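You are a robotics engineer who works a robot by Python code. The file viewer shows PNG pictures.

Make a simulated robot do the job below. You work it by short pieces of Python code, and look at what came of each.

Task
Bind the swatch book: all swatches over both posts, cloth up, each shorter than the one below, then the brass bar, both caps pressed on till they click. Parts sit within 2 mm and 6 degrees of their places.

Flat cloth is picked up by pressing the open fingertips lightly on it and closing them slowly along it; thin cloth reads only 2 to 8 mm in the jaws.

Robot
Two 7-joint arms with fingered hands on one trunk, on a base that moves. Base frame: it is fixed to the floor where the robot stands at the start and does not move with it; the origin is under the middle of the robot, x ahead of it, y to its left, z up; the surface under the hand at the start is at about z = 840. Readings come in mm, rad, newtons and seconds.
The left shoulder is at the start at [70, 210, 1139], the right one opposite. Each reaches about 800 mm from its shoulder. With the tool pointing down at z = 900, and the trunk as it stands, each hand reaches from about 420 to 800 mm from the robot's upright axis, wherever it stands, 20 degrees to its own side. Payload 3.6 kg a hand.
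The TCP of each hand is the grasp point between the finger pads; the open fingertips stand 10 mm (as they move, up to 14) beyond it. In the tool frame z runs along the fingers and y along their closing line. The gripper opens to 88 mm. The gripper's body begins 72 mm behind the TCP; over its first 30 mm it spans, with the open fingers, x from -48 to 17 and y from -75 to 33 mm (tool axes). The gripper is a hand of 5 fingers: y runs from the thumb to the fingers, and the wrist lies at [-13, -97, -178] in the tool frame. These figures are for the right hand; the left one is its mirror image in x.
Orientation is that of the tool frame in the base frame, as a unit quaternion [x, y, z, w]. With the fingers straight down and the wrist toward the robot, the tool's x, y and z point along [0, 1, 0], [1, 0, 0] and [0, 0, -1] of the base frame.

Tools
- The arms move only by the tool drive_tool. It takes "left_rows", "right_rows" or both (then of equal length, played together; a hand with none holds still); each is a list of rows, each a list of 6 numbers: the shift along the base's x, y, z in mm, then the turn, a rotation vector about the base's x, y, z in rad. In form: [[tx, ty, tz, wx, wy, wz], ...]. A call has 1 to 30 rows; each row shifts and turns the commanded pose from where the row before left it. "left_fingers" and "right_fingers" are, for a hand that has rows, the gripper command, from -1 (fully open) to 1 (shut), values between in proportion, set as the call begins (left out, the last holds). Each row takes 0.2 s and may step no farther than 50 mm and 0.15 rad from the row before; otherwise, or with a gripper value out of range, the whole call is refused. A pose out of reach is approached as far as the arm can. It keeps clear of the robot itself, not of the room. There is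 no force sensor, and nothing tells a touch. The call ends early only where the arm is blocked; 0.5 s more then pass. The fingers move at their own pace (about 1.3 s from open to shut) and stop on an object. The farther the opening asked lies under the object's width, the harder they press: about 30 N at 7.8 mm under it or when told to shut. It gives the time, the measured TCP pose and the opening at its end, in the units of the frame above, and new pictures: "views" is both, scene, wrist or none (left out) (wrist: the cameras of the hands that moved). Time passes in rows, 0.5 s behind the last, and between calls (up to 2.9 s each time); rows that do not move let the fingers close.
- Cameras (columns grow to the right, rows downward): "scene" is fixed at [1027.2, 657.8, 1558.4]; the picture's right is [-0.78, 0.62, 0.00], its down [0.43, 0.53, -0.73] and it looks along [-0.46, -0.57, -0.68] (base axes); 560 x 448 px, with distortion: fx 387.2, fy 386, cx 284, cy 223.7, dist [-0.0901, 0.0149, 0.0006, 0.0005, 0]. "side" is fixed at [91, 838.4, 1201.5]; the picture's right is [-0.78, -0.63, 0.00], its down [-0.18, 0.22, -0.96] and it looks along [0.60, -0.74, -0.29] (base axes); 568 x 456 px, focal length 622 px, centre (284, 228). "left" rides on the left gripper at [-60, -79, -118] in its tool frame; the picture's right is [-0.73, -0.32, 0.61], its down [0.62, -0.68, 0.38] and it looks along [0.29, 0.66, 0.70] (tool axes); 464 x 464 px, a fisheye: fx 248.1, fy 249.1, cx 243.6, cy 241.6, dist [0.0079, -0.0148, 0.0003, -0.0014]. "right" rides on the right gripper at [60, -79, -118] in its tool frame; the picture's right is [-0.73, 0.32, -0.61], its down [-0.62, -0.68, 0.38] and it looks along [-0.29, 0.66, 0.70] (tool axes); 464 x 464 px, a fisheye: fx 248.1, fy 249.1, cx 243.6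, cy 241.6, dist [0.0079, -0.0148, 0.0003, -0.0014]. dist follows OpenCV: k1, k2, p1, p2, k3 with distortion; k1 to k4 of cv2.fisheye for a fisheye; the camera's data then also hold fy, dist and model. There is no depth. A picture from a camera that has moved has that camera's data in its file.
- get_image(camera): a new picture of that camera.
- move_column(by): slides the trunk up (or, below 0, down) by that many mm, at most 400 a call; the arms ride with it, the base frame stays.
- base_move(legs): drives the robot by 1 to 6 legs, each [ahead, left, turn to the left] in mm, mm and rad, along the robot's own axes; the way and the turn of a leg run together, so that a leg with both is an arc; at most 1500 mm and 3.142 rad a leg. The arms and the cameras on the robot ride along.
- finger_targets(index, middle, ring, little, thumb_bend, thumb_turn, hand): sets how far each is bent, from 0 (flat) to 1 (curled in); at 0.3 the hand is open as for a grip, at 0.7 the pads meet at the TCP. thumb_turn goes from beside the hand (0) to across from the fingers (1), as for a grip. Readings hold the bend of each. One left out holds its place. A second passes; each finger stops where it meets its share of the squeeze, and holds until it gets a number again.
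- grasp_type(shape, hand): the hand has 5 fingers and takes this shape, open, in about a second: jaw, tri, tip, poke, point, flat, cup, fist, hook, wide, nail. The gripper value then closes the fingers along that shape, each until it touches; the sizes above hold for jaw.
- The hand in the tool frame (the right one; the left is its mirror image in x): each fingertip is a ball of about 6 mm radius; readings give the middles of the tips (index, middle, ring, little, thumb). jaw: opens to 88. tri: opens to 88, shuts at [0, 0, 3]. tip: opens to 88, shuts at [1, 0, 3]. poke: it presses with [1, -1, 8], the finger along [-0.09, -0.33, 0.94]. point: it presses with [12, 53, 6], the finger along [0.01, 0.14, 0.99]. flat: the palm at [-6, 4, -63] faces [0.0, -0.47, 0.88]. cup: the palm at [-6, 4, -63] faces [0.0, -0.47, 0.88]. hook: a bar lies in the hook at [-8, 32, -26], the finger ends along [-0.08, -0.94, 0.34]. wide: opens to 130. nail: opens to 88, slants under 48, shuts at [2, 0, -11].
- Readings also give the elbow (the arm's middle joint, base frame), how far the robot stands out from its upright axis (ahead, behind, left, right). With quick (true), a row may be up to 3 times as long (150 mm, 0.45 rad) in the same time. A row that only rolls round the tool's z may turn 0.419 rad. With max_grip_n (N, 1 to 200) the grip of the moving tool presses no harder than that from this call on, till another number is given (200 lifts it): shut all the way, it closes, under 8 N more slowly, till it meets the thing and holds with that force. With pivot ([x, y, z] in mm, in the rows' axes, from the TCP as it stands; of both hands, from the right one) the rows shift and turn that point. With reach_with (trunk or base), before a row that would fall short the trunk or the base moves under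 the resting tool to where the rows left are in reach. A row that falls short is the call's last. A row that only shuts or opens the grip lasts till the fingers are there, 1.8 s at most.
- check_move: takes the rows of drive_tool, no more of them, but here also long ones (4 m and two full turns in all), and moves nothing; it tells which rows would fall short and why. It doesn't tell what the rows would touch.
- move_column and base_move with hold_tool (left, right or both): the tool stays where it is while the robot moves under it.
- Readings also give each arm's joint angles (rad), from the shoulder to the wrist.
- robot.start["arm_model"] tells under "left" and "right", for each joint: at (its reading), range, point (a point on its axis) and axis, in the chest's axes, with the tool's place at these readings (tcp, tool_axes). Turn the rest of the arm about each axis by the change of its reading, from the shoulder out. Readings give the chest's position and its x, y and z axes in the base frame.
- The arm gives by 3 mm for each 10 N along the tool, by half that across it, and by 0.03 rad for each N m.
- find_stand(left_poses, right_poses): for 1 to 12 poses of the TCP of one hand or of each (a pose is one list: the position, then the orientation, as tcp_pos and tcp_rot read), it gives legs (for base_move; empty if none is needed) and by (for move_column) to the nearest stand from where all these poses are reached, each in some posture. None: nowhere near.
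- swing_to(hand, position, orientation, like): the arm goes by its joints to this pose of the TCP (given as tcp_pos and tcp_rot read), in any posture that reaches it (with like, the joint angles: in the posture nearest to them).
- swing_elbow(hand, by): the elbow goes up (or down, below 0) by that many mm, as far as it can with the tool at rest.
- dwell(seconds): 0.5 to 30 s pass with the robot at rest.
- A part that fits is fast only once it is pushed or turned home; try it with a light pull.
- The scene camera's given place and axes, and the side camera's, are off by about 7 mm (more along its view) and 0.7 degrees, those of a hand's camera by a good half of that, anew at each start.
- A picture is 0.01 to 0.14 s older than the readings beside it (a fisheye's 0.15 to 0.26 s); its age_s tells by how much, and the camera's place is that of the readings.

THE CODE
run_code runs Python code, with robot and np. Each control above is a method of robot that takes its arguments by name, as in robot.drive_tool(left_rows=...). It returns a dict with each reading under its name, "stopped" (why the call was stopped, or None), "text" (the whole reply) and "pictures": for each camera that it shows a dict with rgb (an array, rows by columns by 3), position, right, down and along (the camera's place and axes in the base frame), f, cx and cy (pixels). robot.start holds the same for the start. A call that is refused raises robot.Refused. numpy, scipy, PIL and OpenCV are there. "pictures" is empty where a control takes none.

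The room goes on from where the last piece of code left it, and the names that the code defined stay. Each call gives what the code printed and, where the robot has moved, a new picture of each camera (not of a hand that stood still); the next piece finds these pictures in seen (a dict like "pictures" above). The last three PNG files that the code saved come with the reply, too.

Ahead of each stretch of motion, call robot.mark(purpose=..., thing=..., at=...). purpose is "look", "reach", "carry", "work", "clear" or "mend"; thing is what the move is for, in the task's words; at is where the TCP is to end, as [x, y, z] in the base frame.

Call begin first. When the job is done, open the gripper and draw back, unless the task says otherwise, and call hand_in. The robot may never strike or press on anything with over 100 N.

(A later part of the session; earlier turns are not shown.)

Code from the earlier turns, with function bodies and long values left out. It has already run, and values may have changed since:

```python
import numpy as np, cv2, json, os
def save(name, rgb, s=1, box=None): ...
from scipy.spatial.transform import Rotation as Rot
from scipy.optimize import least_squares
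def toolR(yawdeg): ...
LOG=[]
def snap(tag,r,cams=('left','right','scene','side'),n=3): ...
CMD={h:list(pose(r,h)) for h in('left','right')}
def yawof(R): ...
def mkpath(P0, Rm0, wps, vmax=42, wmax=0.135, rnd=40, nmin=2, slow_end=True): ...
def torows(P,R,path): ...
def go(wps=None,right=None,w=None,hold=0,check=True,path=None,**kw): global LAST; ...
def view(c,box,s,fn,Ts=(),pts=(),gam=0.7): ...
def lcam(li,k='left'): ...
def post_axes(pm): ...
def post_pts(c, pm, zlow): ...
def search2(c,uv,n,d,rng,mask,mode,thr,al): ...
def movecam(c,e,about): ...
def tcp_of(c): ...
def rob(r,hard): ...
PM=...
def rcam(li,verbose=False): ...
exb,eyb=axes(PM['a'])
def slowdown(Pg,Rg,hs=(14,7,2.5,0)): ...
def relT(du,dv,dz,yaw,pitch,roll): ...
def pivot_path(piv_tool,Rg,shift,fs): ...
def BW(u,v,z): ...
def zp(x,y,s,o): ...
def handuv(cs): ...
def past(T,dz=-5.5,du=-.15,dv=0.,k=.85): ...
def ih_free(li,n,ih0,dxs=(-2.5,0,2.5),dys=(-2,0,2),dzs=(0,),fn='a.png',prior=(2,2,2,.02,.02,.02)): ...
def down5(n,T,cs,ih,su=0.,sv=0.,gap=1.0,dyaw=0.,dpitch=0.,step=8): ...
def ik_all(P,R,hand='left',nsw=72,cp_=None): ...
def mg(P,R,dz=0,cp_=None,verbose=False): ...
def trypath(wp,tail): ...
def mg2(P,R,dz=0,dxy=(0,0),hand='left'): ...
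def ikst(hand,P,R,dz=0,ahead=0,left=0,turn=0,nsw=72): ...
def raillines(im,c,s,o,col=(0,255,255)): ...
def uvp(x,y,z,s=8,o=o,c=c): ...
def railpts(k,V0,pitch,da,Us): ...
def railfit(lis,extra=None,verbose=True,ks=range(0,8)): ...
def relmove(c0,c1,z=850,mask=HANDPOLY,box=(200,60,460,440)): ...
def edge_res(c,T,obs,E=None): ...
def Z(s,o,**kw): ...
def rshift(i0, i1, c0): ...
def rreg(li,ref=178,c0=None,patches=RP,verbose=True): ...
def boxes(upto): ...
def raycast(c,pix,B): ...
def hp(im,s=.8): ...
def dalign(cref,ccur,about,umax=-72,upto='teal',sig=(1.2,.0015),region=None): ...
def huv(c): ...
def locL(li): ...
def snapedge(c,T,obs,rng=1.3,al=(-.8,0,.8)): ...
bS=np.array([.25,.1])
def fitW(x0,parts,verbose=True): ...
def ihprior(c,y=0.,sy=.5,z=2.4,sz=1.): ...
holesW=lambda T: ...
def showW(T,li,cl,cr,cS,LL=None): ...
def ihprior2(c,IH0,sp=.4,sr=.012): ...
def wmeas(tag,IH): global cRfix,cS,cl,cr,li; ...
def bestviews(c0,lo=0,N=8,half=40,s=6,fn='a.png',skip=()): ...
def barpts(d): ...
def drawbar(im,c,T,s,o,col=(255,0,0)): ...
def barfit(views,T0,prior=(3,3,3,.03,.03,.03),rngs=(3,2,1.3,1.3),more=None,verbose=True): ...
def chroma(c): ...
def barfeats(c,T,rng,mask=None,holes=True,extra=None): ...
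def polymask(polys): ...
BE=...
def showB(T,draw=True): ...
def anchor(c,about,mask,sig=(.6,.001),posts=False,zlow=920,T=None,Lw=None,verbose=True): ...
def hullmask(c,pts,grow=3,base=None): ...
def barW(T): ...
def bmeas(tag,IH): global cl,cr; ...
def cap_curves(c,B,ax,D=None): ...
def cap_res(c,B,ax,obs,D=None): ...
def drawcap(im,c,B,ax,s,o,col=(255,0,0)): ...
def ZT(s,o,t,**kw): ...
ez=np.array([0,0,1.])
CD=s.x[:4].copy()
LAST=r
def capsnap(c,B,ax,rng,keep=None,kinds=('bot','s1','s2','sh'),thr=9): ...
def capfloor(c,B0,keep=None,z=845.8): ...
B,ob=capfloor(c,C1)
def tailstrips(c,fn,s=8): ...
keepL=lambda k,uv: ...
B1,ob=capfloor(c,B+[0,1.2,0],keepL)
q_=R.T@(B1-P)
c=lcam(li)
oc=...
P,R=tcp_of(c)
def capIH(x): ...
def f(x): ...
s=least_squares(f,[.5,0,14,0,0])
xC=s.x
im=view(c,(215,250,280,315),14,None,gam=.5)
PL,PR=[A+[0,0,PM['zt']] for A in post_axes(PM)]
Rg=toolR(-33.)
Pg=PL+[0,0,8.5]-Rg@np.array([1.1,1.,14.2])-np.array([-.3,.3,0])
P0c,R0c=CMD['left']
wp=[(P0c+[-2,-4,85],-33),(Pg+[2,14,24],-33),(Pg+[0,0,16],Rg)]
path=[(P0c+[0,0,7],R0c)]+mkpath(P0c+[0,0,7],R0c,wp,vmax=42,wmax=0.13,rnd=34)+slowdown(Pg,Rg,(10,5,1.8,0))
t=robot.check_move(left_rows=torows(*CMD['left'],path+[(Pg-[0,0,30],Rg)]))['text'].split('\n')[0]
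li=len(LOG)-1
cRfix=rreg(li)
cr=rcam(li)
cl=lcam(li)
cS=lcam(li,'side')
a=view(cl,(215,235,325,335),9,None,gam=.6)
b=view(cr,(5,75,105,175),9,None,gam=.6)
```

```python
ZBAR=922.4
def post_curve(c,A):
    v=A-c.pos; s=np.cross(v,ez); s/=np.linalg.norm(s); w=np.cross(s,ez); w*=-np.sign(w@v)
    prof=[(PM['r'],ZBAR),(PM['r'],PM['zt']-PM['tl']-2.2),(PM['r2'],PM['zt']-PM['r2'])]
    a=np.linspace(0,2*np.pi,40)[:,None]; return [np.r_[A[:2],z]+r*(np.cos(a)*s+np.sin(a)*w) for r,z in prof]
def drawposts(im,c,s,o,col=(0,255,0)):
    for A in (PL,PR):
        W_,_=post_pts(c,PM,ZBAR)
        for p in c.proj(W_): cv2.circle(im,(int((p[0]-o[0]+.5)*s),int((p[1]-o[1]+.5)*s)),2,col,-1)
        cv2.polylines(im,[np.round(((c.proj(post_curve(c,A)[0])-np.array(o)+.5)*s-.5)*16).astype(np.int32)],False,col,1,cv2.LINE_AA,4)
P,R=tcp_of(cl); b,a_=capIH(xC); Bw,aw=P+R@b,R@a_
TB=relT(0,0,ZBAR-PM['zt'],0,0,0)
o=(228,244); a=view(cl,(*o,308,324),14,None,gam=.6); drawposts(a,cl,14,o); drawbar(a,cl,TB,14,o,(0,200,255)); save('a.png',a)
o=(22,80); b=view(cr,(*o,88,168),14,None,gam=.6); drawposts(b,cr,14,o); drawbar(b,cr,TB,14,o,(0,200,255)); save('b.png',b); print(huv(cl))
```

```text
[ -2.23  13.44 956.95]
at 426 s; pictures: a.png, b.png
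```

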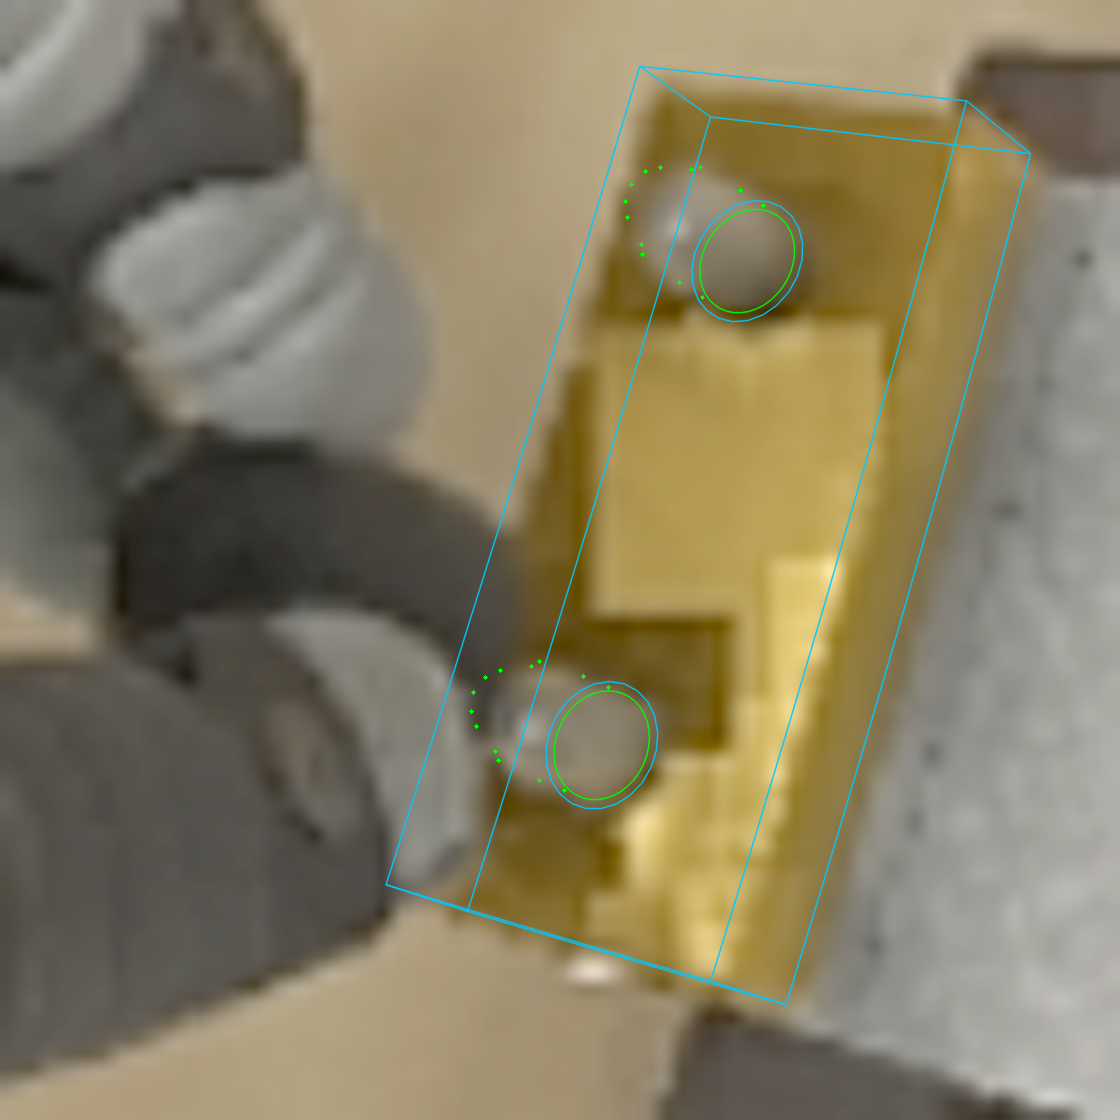

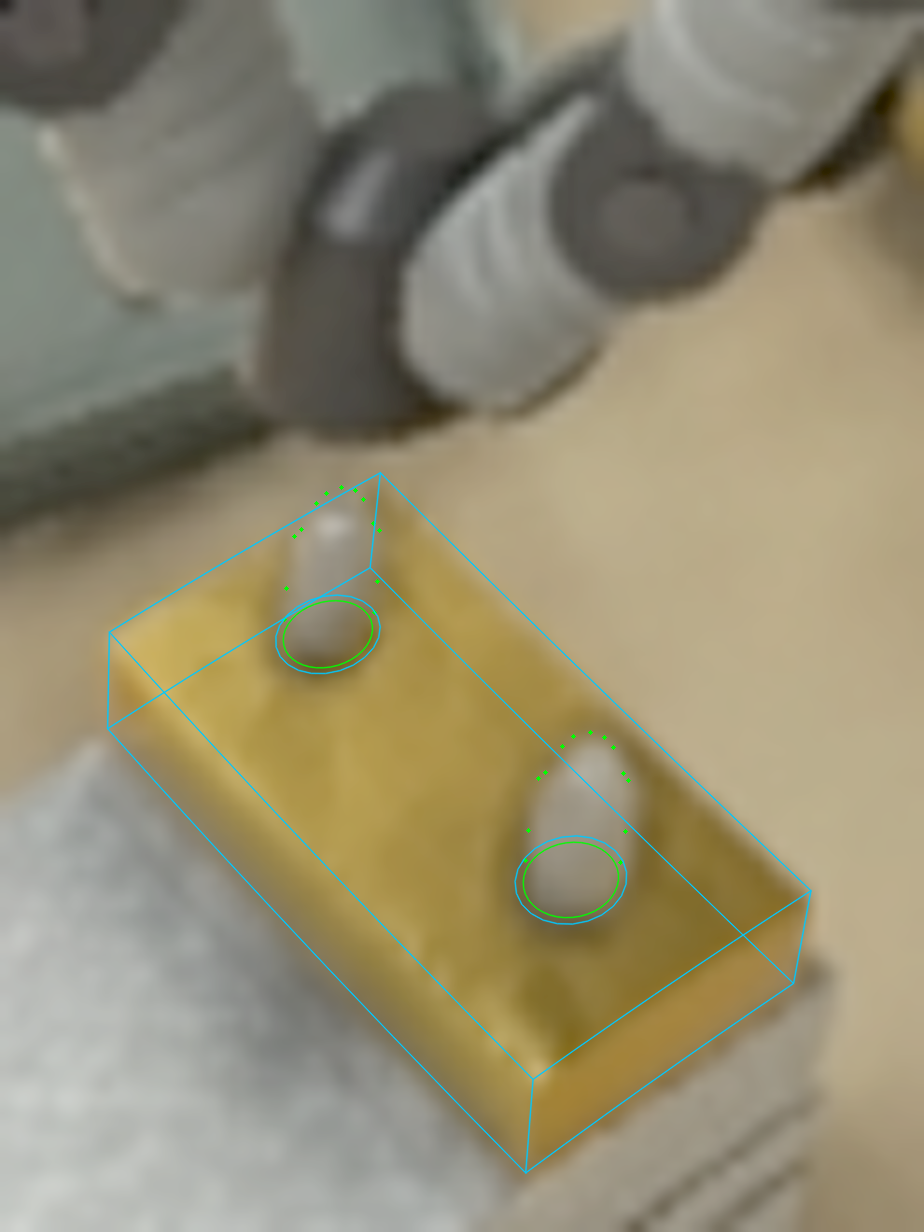

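```python
def barobs_auto(c,keep,rng=2.):
    F=barfeats(c,TB,rng,None,holes=False,extra=keep); return F
def capsolve(cl,cr,cS,oCL,oCR,oCS,oBL,post,x0=(0,0,9,0,0),ih=None,bS=np.array([.25,.1]),pL=None,verbose=True):
    ab=tcp_of(cl)[0]
    def un(x):
        B=post+x[0]*exb+x[1]*eyb+x[2]*ez; ax=ez+np.tan(np.radians(x[3]))*exb+np.tan(np.radians(x[4]))*eyb
        return B,ax,movecam(cl,np.r_[x[5:8],0,0,0],ab),movecam(cr,np.r_[x[8:11],0,0,0],ab)
    def parts(x):
        B,ax,c1,c2=un(x); out=[cap_res(c1,B,ax,oCL)/.4,cap_res(c2,B,ax,oCR)/.4,cap_res(cS,B,ax,[(k,p-bS) for k,p in oCS])/.35,edge_res(c1,TB,oBL,BE)/.6]
        if pL is not None: out.append((c1.proj(np.array([p for p,_ in pL]))-np.array([q for _,q in pL])).ravel()/.4)
        if ih is not None:
            P,R=tcp_of(c1); a=R.T@ax; out.append(np.r_[(R.T@(B-P)-ih[0][:3])/ih[1][:3],(np.degrees(np.arctan(a[:2]/-a[2]))-ih[0][3:])/ih[1][3:]])
        return out
    s=least_squares(lambda x:np.r_[rob(np.concatenate(parts(x)),False),x[5:8]/1.,x[8:11]/.2],np.r_[x0,np.zeros(6)]); x=s.x; B,ax,c1,c2=un(x); P,R=tcp_of(c1); a=R.T@ax
    xi=np.r_[R.T@(B-P),np.degrees(np.arctan(a[:2]/-a[2]))]; d=P-CMD['left'][0]
    if verbose:
        print('cap u,v,z,tilt u,v',x[:5].round(2),'sig',np.sqrt(np.diag(np.linalg.inv(s.jac.T@s.jac)))[:5].round(2),'cam',x[5:].round(2)); [print('    ',p.round(1)) for p in parts(x)]
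        print('in hand',xi.round(2),'hand',huv(c1),'track',np.round([d@exb,d@eyb,d[2]],2))
    return x,xi,B,ax,c1,c2
oL_=(228,244); oR_=(22,80); oS_=(352,155)
oCL=Z(14,oL_,sh=[(113,580),(125,500),(190,450),(280,442)],side=[(370,458),(430,480)],bot=[(490,510),(522,570),(520,640)])
oCR=Z(14,oR_,side=[(272,280),(255,350)],bot=[(262,400),(300,428),(350,440),(410,432),(450,415)],sh=[(322,160),(325,232),(365,243)],top=[(380,98),(425,85),(475,100)])
oCS=Z(22,oS_,side=[(332,470),(331,505)],bot=[(365,527),(410,529),(460,527)])
oBL=Z(14,oL_,far=[(700,90),(900,108)],head=[(642,160),(590,320),(530,500)],tailb=[(1020,200),(900,600),(815,930)],near=[(480,925),(700,995)])
pL=[(np.r_[PR[:2],ZBAR],zp(753,268,14,oL_)),(np.r_[PL[:2],ZBAR],zp(608,752,14,oL_)),(PR-2.6*ez,zp(683,228,14,oL_)),(PL-2.6*ez,zp(535,728,14,oL_))]
x,xi,Bw,aw,c1,c2=capsolve(cl,cr,cS,oCL,oCR,oCS,oBL,PL,pL=pL,ih=(xC,np.array([1.5,1.5,1.2,6,6])))
def showC(Bw,aw,c1,c2,oL=(228,244),oR=(22,80)):
    a=view(c1,(*oL,oL[0]+70,oL[1]+76),13,None,gam=.6); drawcap(a,c1,Bw,aw,13,oL); drawposts(a,c1,13,oL)
    b=view(c2,(*oR,oR[0]+66,oR[1]+76),13,None,gam=.6); drawcap(b,c2,Bw,aw,13,oR); drawposts(b,c2,13,oR); save('a.png',np.concatenate([a,b],1))
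    s_=view(cS,(355,162,395,198),25,None,gam=.8); drawcap(s_,cS,Bw,aw,25,(355-.25,162-.1)); drawposts(s_,cS,25,(355-.25,162-.1)); save('b.png',s_)
showC(Bw,aw,c1,c2)
```

```text
cap u,v,z,tilt u,v [ 0.09 -1.85 10.24  4.53  5.94] sig [0.27 0.25 0.28 1.63 1.6 ] cam [ 0.4  -0.45  1.36 -0.2   0.01 -0.05]
     [ 1.6 -1.   1.7  1.1  0.4 -0.4 -0.4 -1.1 -0.4]
     [ 1.1 -0.4  0.9  1.2  0.6  0.7  1.   4.1  0.  -0.6  1.   0.1  0.1]
     [ 0.1 -0.4  1.4  1.4  0.8]
     [ 0.3 -0.2  1.4  1.   0.5 -1.8 -2.9 -1.4  0.1  0.6]
     [ 1.4  1.8  1.4  1.5  0.  -0.2 -0.7 -0.4]
     [-0.5  0.5  0.3  0.7 -0.1]
in hand [ 0.58  2.23 14.68  7.18 -0.63] hand [ -1.92  12.92 958.31] track [-0.68 -0.21  2.21]
at 426 s; pictures: a.png, b.png
```

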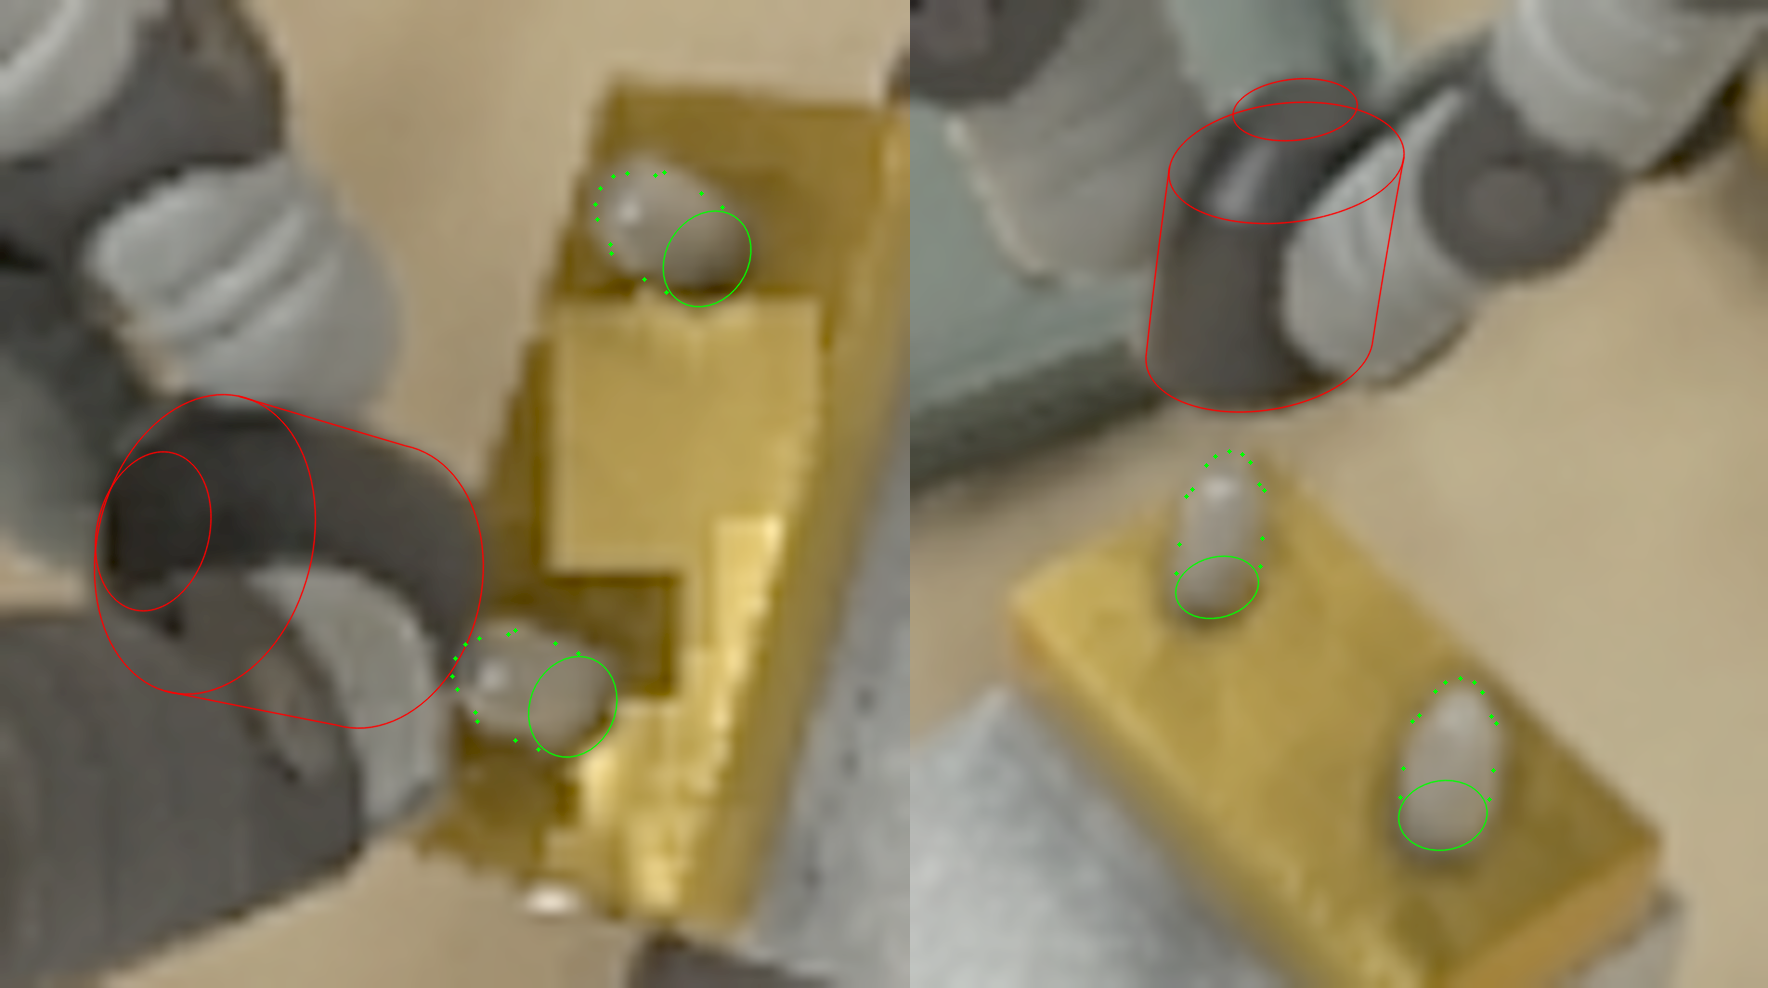

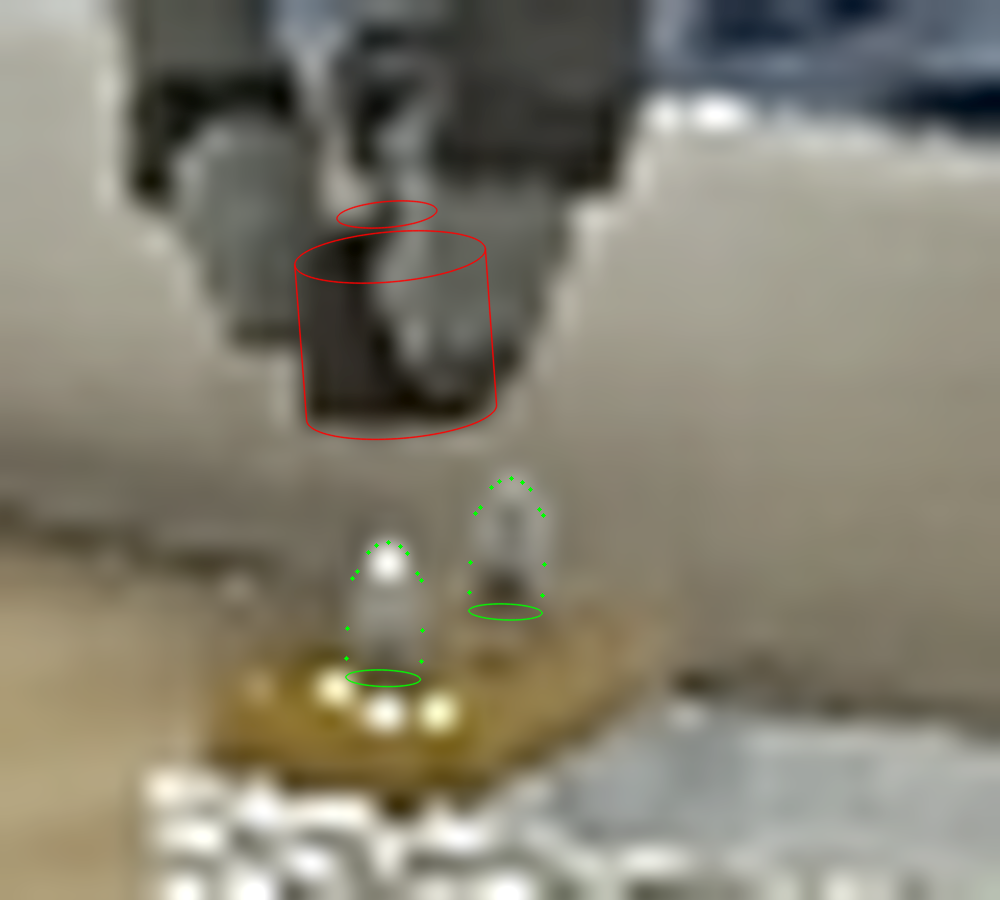

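```python
def capsnapobs(c,B,ax,obs,rng=1.2):
    C={k:c.proj(v) for k,v in cap_curves(c,B,ax).items()}; out=[]
    for k,p in obs:
        best=None
        for kk in (('s1','s2') if k=='side' else (k,)):
            uv=C[kk]; dd=np.linalg.norm((uv[1:]+uv[:-1])/2-p,axis=1); j=dd.argmin(); d=uv[j+1]-uv[j]; d/=np.linalg.norm(d)
            if best is None or dd[j]<best[0]: best=(dd[j],d)
        d=best[1]; ok,m,_=search2(c,p[None],np.array([[-d[1],d[0]]]),d[None]*.6,rng,None,None,6,(-.8,0,.8)); out.append((k,m[0] if ok[0] else p))
    return out
oCL2=capsnapobs(c1,Bw,aw,oCL+Z(13,oL_,side=[(300,415),(375,437)],bot=[(435,462),(470,505)])); oCR2=capsnapobs(c2,Bw,aw,[o_ for j,o_ in enumerate(oCR) if j!=7]+Z(13,oR_,side=[(247,300)])); oCS2=capsnapobs(cS,Bw,aw,oCS)
CD0=CD.copy()
for dr,dh in ((0,0),(-.15,-.2),(-.3,-.4),(-.45,-.6),(-.3,0)):
    CD=CD0+[dr,dh/2,dr,dh]; x,xi,Bw,aw,c1,c2=capsolve(cl,cr,cS,oCL2,oCR2,oCS2,oBL,PL,pL=pL[:2],ih=(xC,np.array([1.5,1.5,1.2,8,8])),verbose=False)
    print(dr,dh,x[:5].round(2),xi.round(2),'rms',np.r_[cap_res(c1,Bw,aw,oCL2),cap_res(c2,Bw,aw,oCR2),cap_res(cS,Bw,aw,[(k,p-bS) for k,p in oCS2])].std().round(3),np.abs(np.r_[cap_res(c1,Bw,aw,oCL2),cap_res(c2,Bw,aw,oCR2)]).mean().round(3))
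CD=CD0+[-.3,-.2,-.3,-.4]; x,xi,Bw,aw,c1,c2=capsolve(cl,cr,cS,oCL2,oCR2,oCS2,oBL,PL,pL=pL[:2],ih=(xC,np.array([1.5,1.5,1.2,8,8]))); showC(Bw,aw,c1,c2)
```

```text
0 0 [-0.24 -1.71 10.16  7.2   4.36] [ 0.53  2.07 14.58  7.87  2.41] rms 0.24 0.178
-0.15 -0.2 [-0.36 -1.82 10.32  7.29  4.3 ] [ 0.35  2.05 14.37  7.89  2.52] rms 0.272 0.212
-0.3 -0.4 [-0.52 -1.92 10.45  7.54  4.23] [ 0.15  2.   14.12  8.01  2.76] rms 0.331 0.266
-0.45 -0.6 [-0.67 -2.04 10.57  7.75  4.37] [-0.07  1.96 13.86  8.25  2.81] rms 0.407 0.334
-0.3 0 [-0.5  -1.9  10.35  7.23  4.07] [ 0.18  2.01 14.27  7.68  2.64] rms 0.28 0.206
cap u,v,z,tilt u,v [-0.52 -1.92 10.45  7.54  4.23] sig [0.28 0.23 0.27 1.67 1.37] cam [ 0.25 -0.39  1.02 -0.06  0.02 -0.06]
     [ 0.  -1.5  0.7  0.3  0.4  0.1  0.1 -1.2 -2.  -0.   0.   0.5 -0.3]
     [ 0.3  0.2 -1.3 -0.3 -0.8 -0.5 -0.9  0.   0.4 -1.4 -2.1 -1.6  0.2]
     [-1.3 -1.7  0.8  0.8 -0.1]
     [ 0.7  0.2  2.1  1.7  1.1 -1.2 -2.2 -0.8  0.3  0.9]
     [0.5 1.1 0.5 0.9]
     [-0.8  0.3 -0.2  0.6  0.4]
in hand [ 0.15  2.   14.12  8.01  2.76] hand [ -2.06  13.01 957.97] track [-0.81 -0.12  1.87]
at 426 s; pictures: a.png, b.png
```

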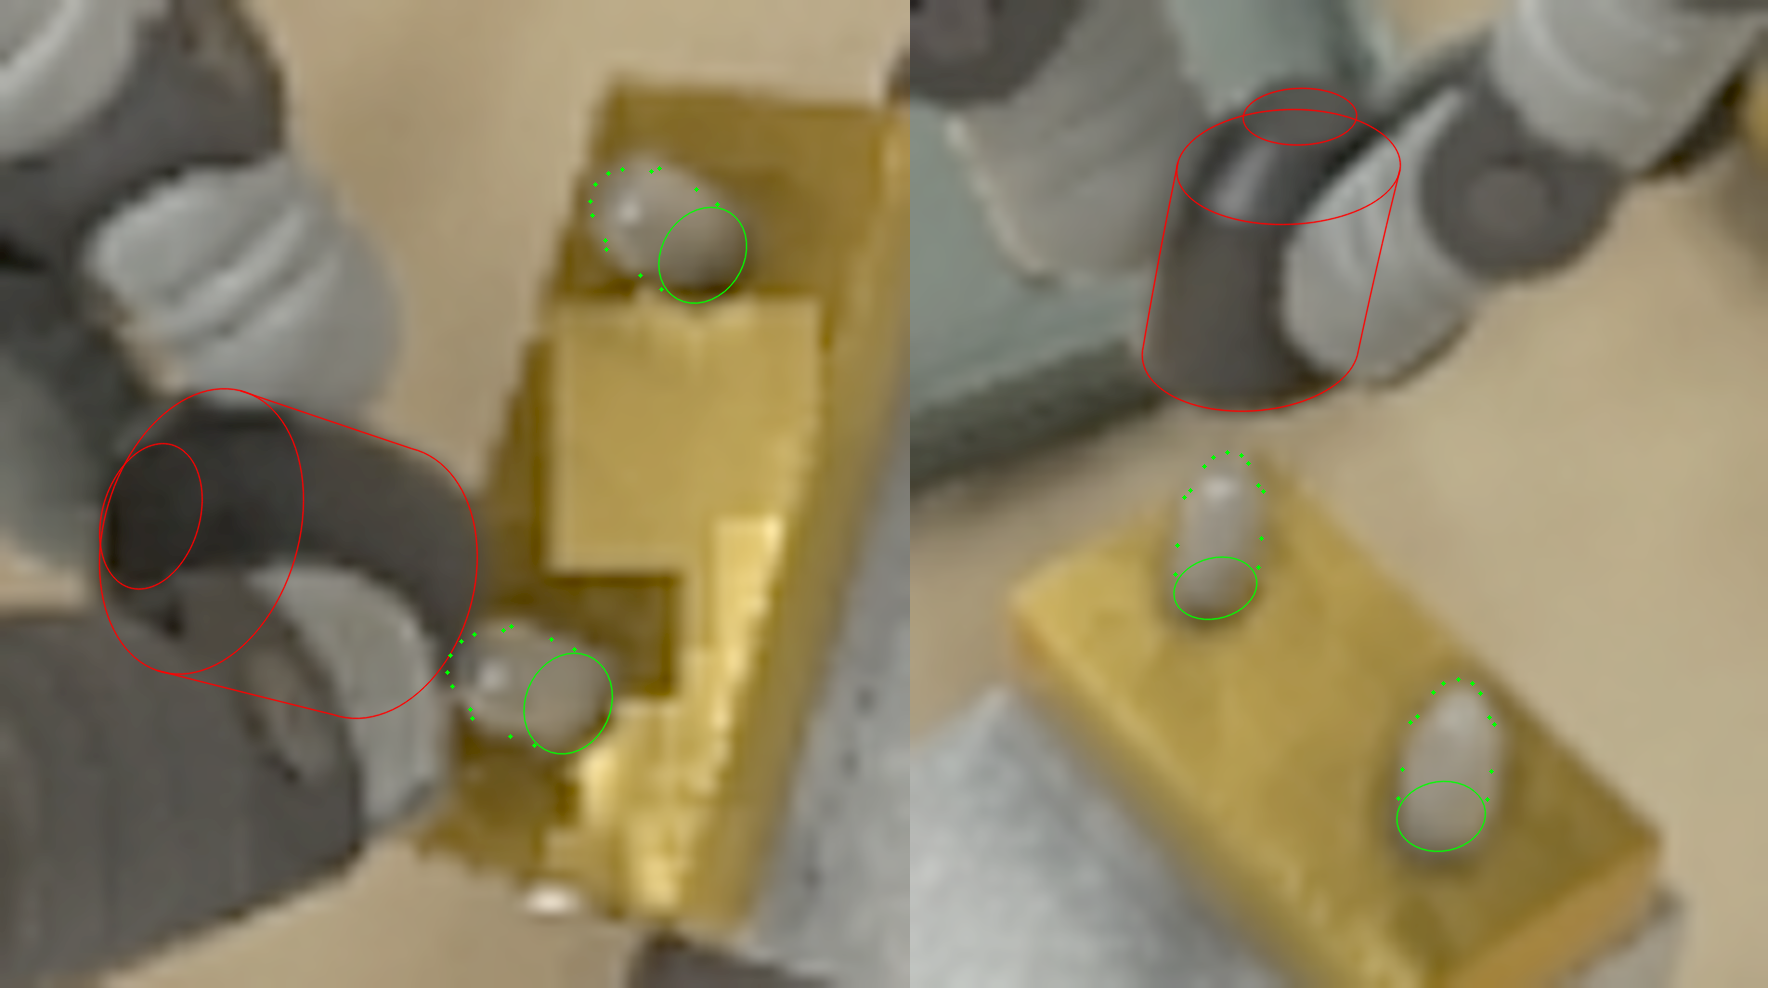

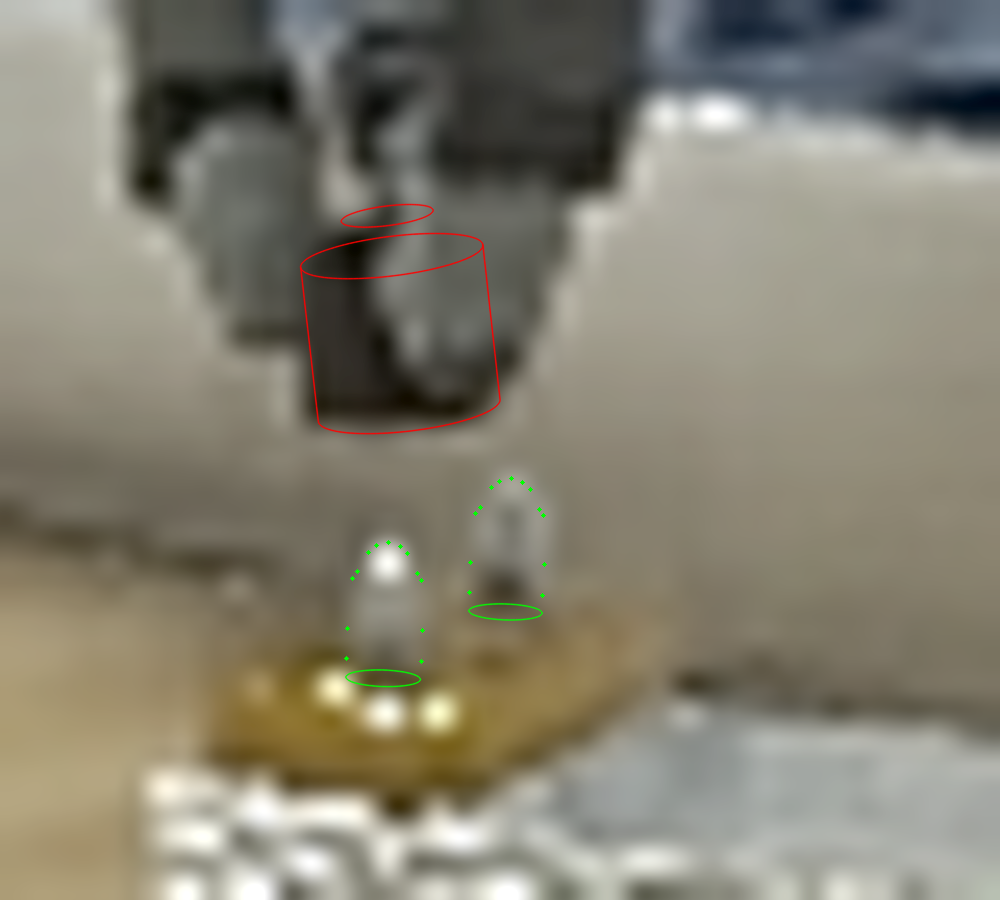

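```python
CD=CD0.copy(); x,xi,Bw,aw,c1,c2=capsolve(cl,cr,cS,oCL2,oCR2,oCS2,oBL,PL,pL=pL[:2],ih=(xC,np.array([1.5,1.5,1.2,8,8])),verbose=False)
xC1=np.r_[xi[:3],6.5,1.0]; P,R=tcp_of(c1); b,a_=capIH(xC1); aw=R@a_; aw/=np.linalg.norm(aw)
w=np.cross(aw,ez); Rg=Rot.from_rotvec(w*.92).as_matrix()@CMD['left'][1]; print('turn',np.degrees(w).round(2))
shift=(PL+[0,0,2.0])-(P+R@b); print(shift.round(2))
go(path=pivot_path(b,Rg,shift,[(.35,.15),(.8,.45),(1,.78),(1,1)]),hold=1); print(LAST['left_fingertips'])
def csnap(tag,oL=(228,244),oR=(22,84)):
    global li,cRfix,cr,cl,cS
    snap(tag,LAST,('left','right','side')); li=len(LOG)-1; cRfix=rreg(li,verbose=False); cr=rcam(li); cl=lcam(li); cS=lcam(li,'side')
    a=view(cl,(*oL,oL[0]+76,oL[1]+78),13,None,gam=.6); drawposts(a,cl,13,oL); drawbar(a,cl,TB,13,oL,(0,200,255)); save('a.png',a)
    b=view(cr,(*oR,oR[0]+66,oR[1]+78),13,None,gam=.6); drawposts(b,cr,13,oR); save('b.png',b)
    s_=view(cS,(355,162,395,198),25,'c.png',gam=.8); print('reading hand',huv(cl))
csnap('in_cap1',(222,234))
```

```text
turn [ 5.19 -4.34  0.  ]
[-0.08  1.73 -8.16]
t=427.1 left pos [ 720.  -209.2  947.7] cmd [ 721.94 -207.97  947.76] yaw -33.11/-33.04 zaxis [0.069 0.083] w 11.6 stopped None
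[[-7.5, 9.7, 2.3], [7.4, 11.0, 3.7], [20.6, -4.4, -55.4], [30.5, -3.8, -59.2], [0.6, -9.9, 0.9]]
reading hand [ -3.43  14.14 948.49]
at 427 s; pictures: scene, left, side, a.png, b.png, c.png
```

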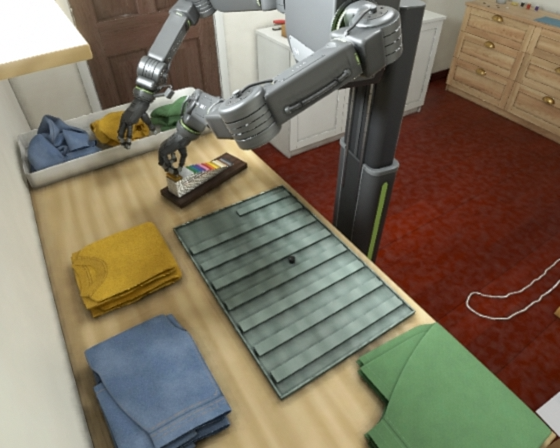

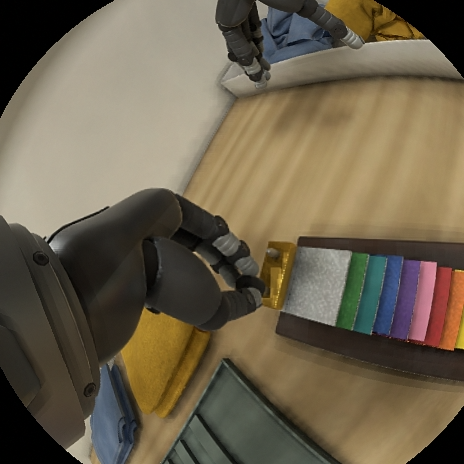

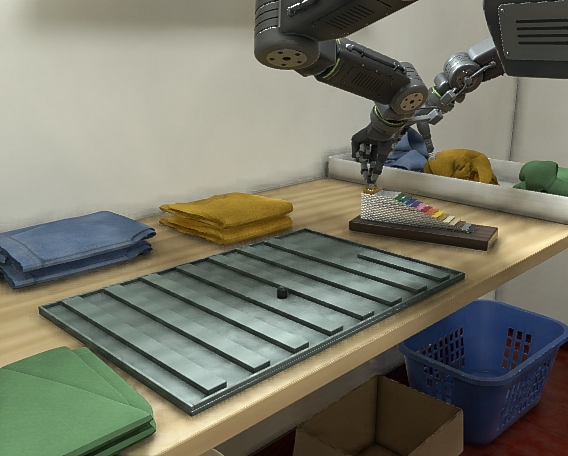

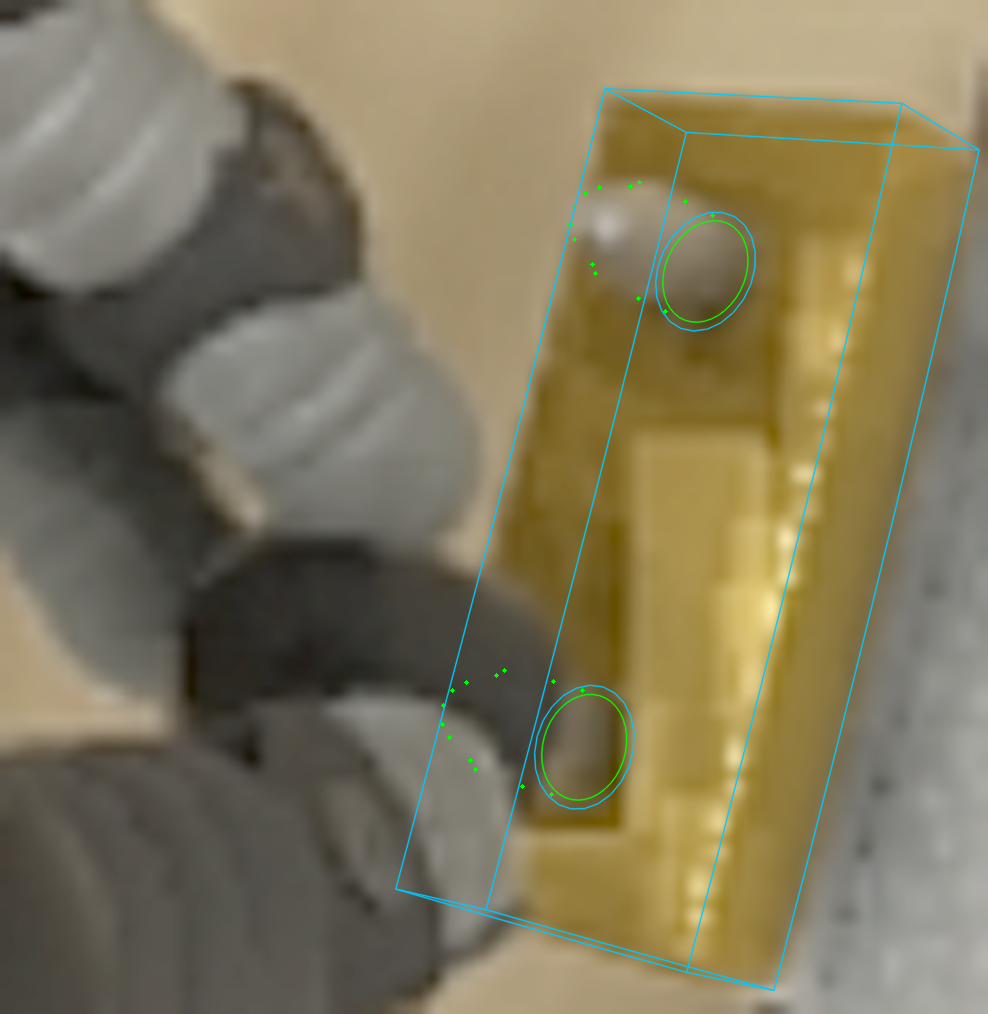

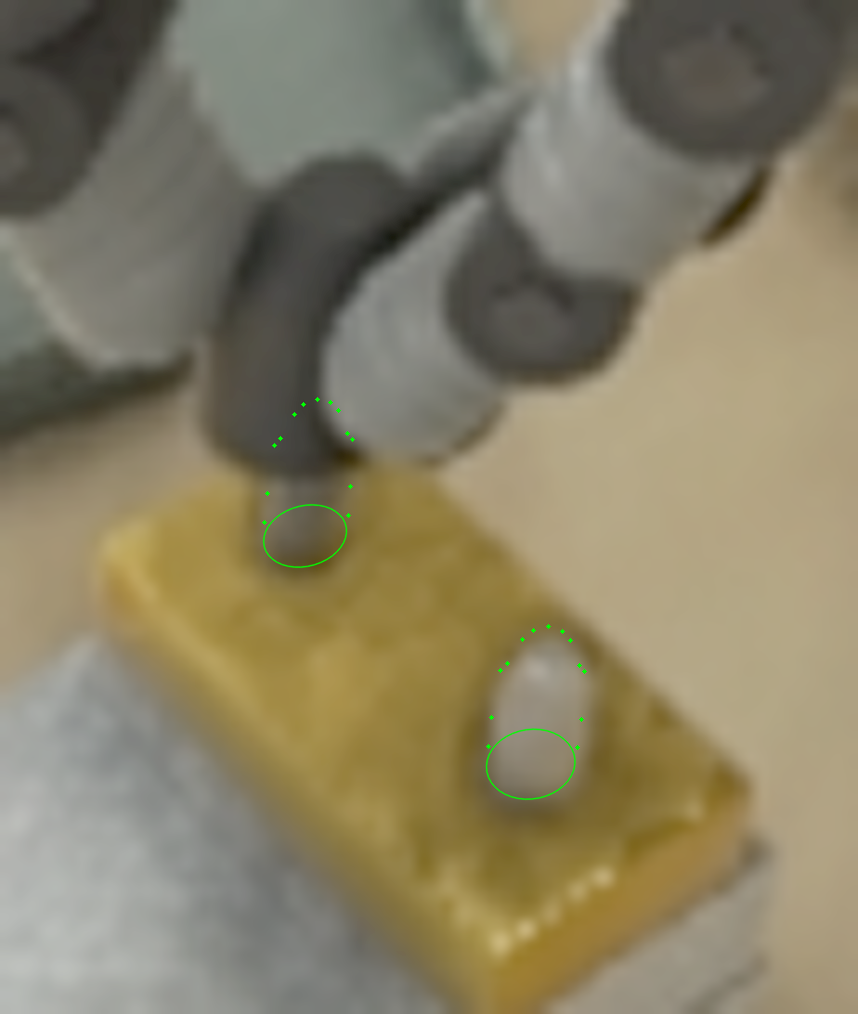

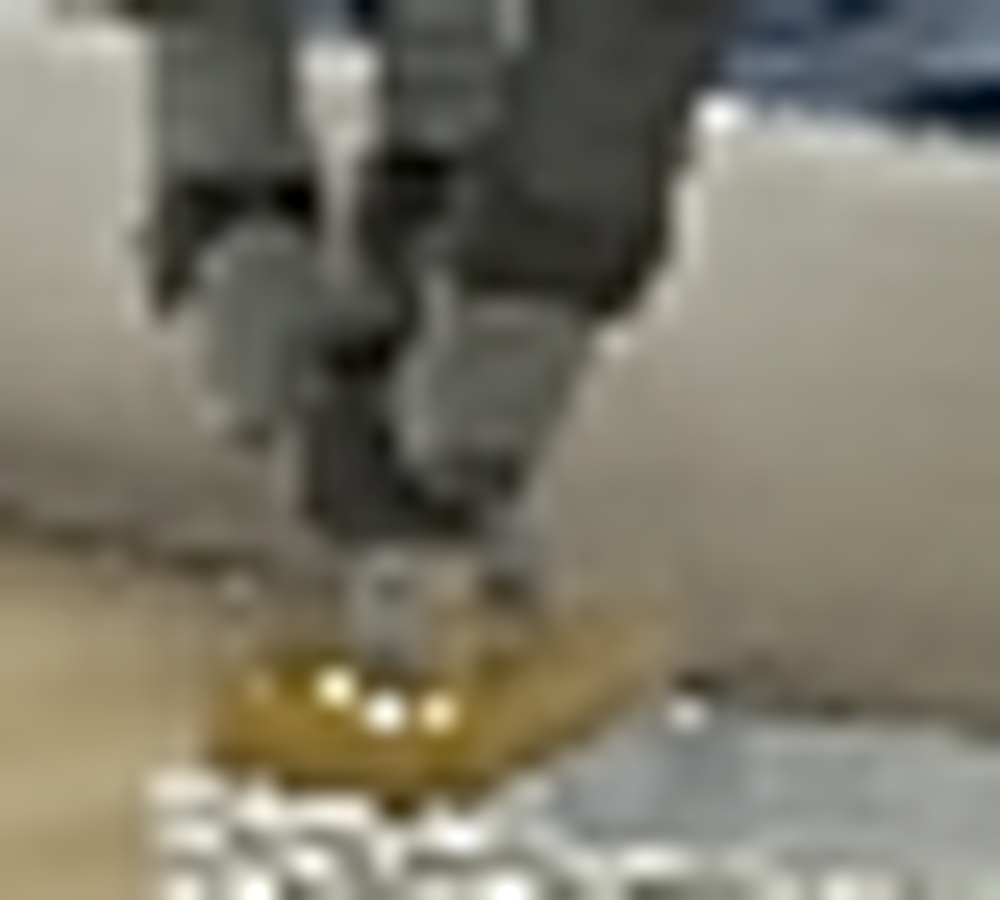

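```python
oL_=(222,234); oR_=(22,84); oS_=(355,162)
P,R=tcp_of(cl); b,a_=capIH(xC1); Bw,aw=P+R@b,R@a_
oCL=capsnapobs(cl,Bw,aw,Z(13,oL_,sh=[(185,660),(195,600),(250,545),(335,540)],side=[(420,552),(470,570)],bot=[(520,600),(555,645),(560,700),(545,760)]))
oCR=capsnapobs(cr,Bw,aw,Z(13,oR_,side=[(222,300),(207,360)],bot=[(203,420),(235,458),(290,475),(345,468)],top=[(305,168),(345,153),(395,172)]))
oCS=capsnapobs(cS,Bw,aw,Z(25,oS_,side=[(300,450),(298,495)],bot=[(345,541),(400,543),(455,540)]))
oBL=Z(13,oL_,far=[(650,98),(860,105)],head=[(602,150),(545,390),(510,510)],tailb=[(965,210),(880,590),(790,930)],near=[(540,935),(700,978)])
pL=[(np.r_[PR[:2],ZBAR],zp(705,270,13,oL_)),(np.r_[PL[:2],ZBAR],zp(583,748,13,oL_))]
x,xi,Bw,aw,c1,c2=capsolve(cl,cr,cS,oCL,oCR,oCS,oBL,PL,x0=(0,0,2,0,0),pL=pL,ih=(xC1,np.array([.5,.5,.5,2,2]))); showC(Bw,aw,c1,c2,oL_,oR_)
```

```text
cap u,v,z,tilt u,v [-0.45  0.36  0.84  1.69 -0.1 ] sig [0.27 0.24 0.26 1.47 1.26] cam [-0.01 -0.18  0.25  0.04  0.1   0.13]
     [ 0.7 -2.6  1.7  0.9  0.6  0.4  2.5 -0.1  0.   0.4]
     [ 1.3 -1.2 -0.1 -0.4 -0.4 -0.5  0.   0.4 -0.3]
     [0.3 0.2 0.4 0.7 0.1]
     [ 0.5  0.1  1.4  2.   1.6 -0.3  0.3 -0.2  0.  -0.3]
     [0.2 1.  0.3 0.5]
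     [ 0.1 -0.1  0.1  0.3  0.5]
in hand [ 0.57  2.03 14.66  7.02  1.94] hand [ -3.47  13.96 948.74] track [-1.25  0.12  0.97]
at 427 s; pictures: a.png, b.png
```

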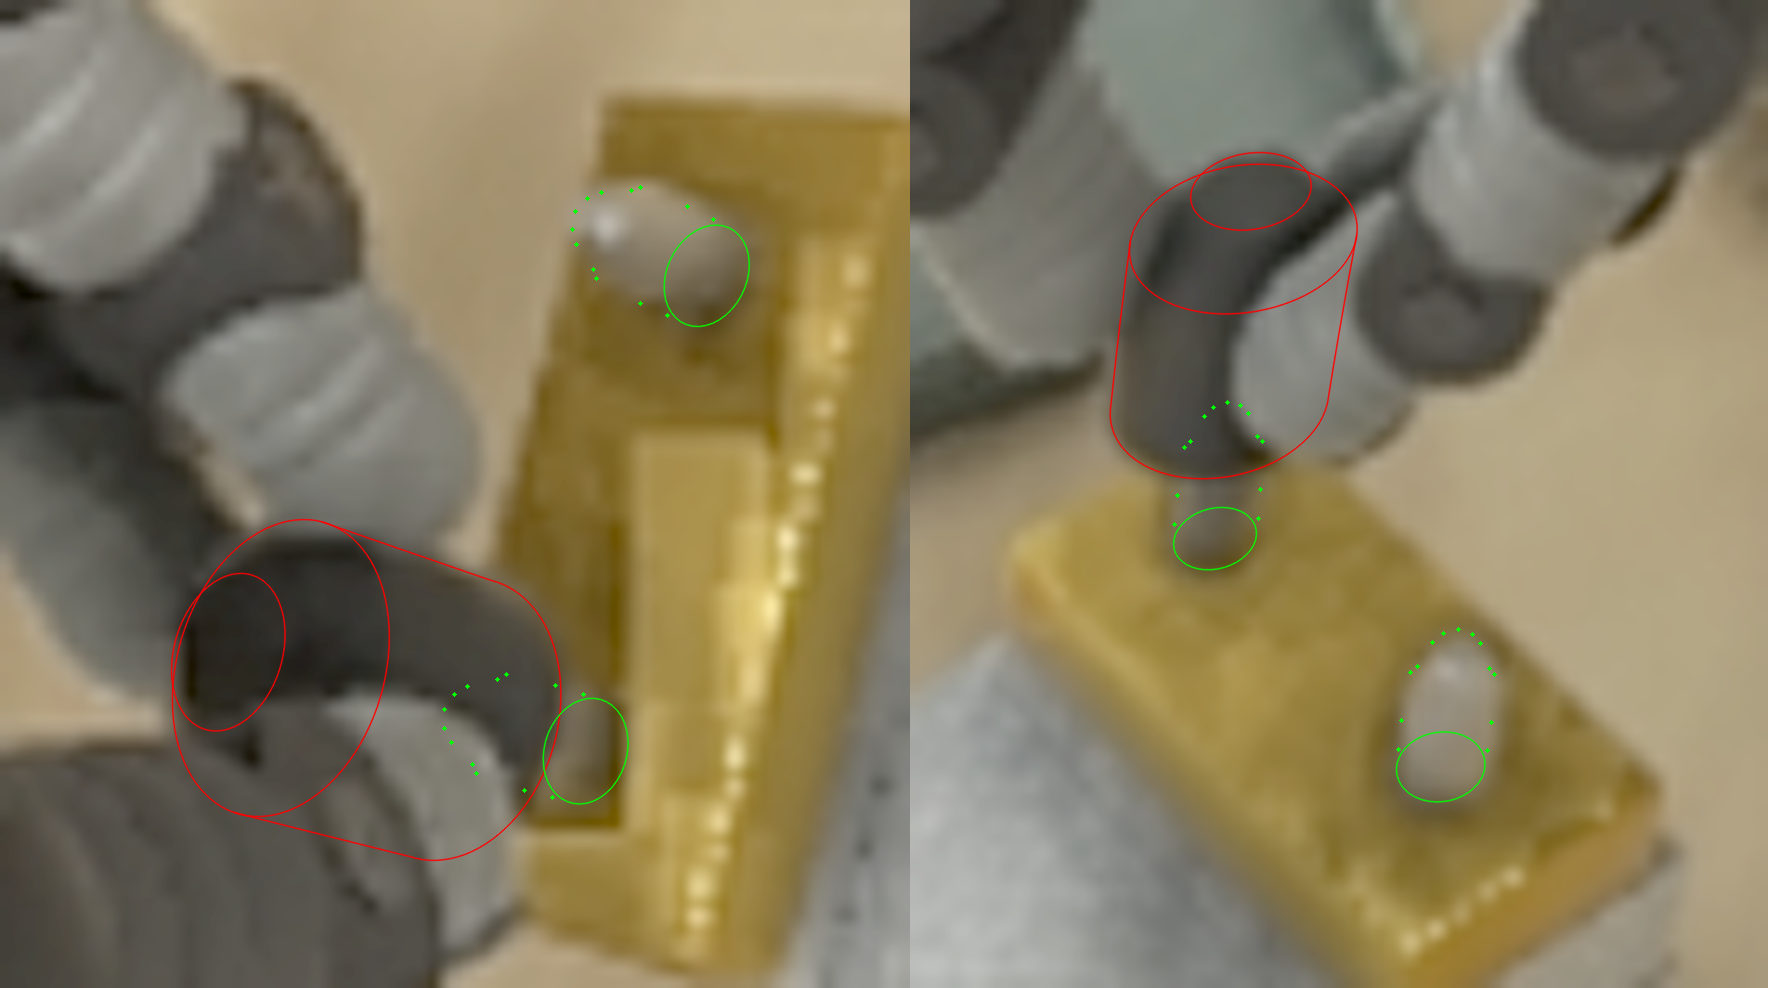

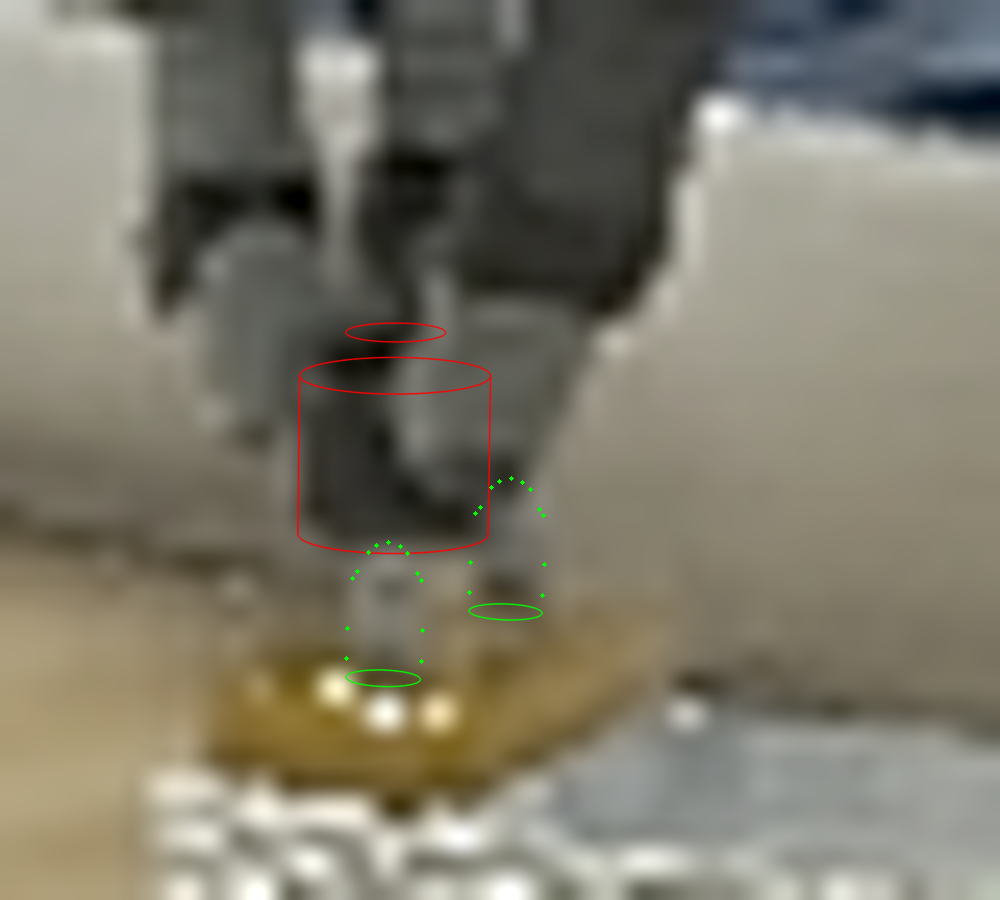

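```python
xC1=xi.copy(); P0c,R0c=CMD['left']; d=.35*exb-.15*eyb
go(path=[(P0c+d+[0,0,-z],R0c) for z in (1,2.8,5,7.2,9)],hold=1,check=False); print(LAST['left_fingertips'])
csnap('in2_cap1',(214,226),(22,90))
```

```text
t=428.9 left pos [ 721.5 -208.8  941.2] cmd [ 722.31 -208.05  938.76] yaw -33.11/-33.04 zaxis [0.068 0.08 ] w 11.7 stopped None
[[-7.8, 9.6, 3.1], [7.0, 9.6, 2.6], [20.6, -4.4, -55.4], [30.5, -3.8, -59.2], [-0.6, -8.8, 1.0]]
reading hand [ -3.41  13.89 941.13]
at 429 s; pictures: scene, left, side, a.png, b.png, c.png
```

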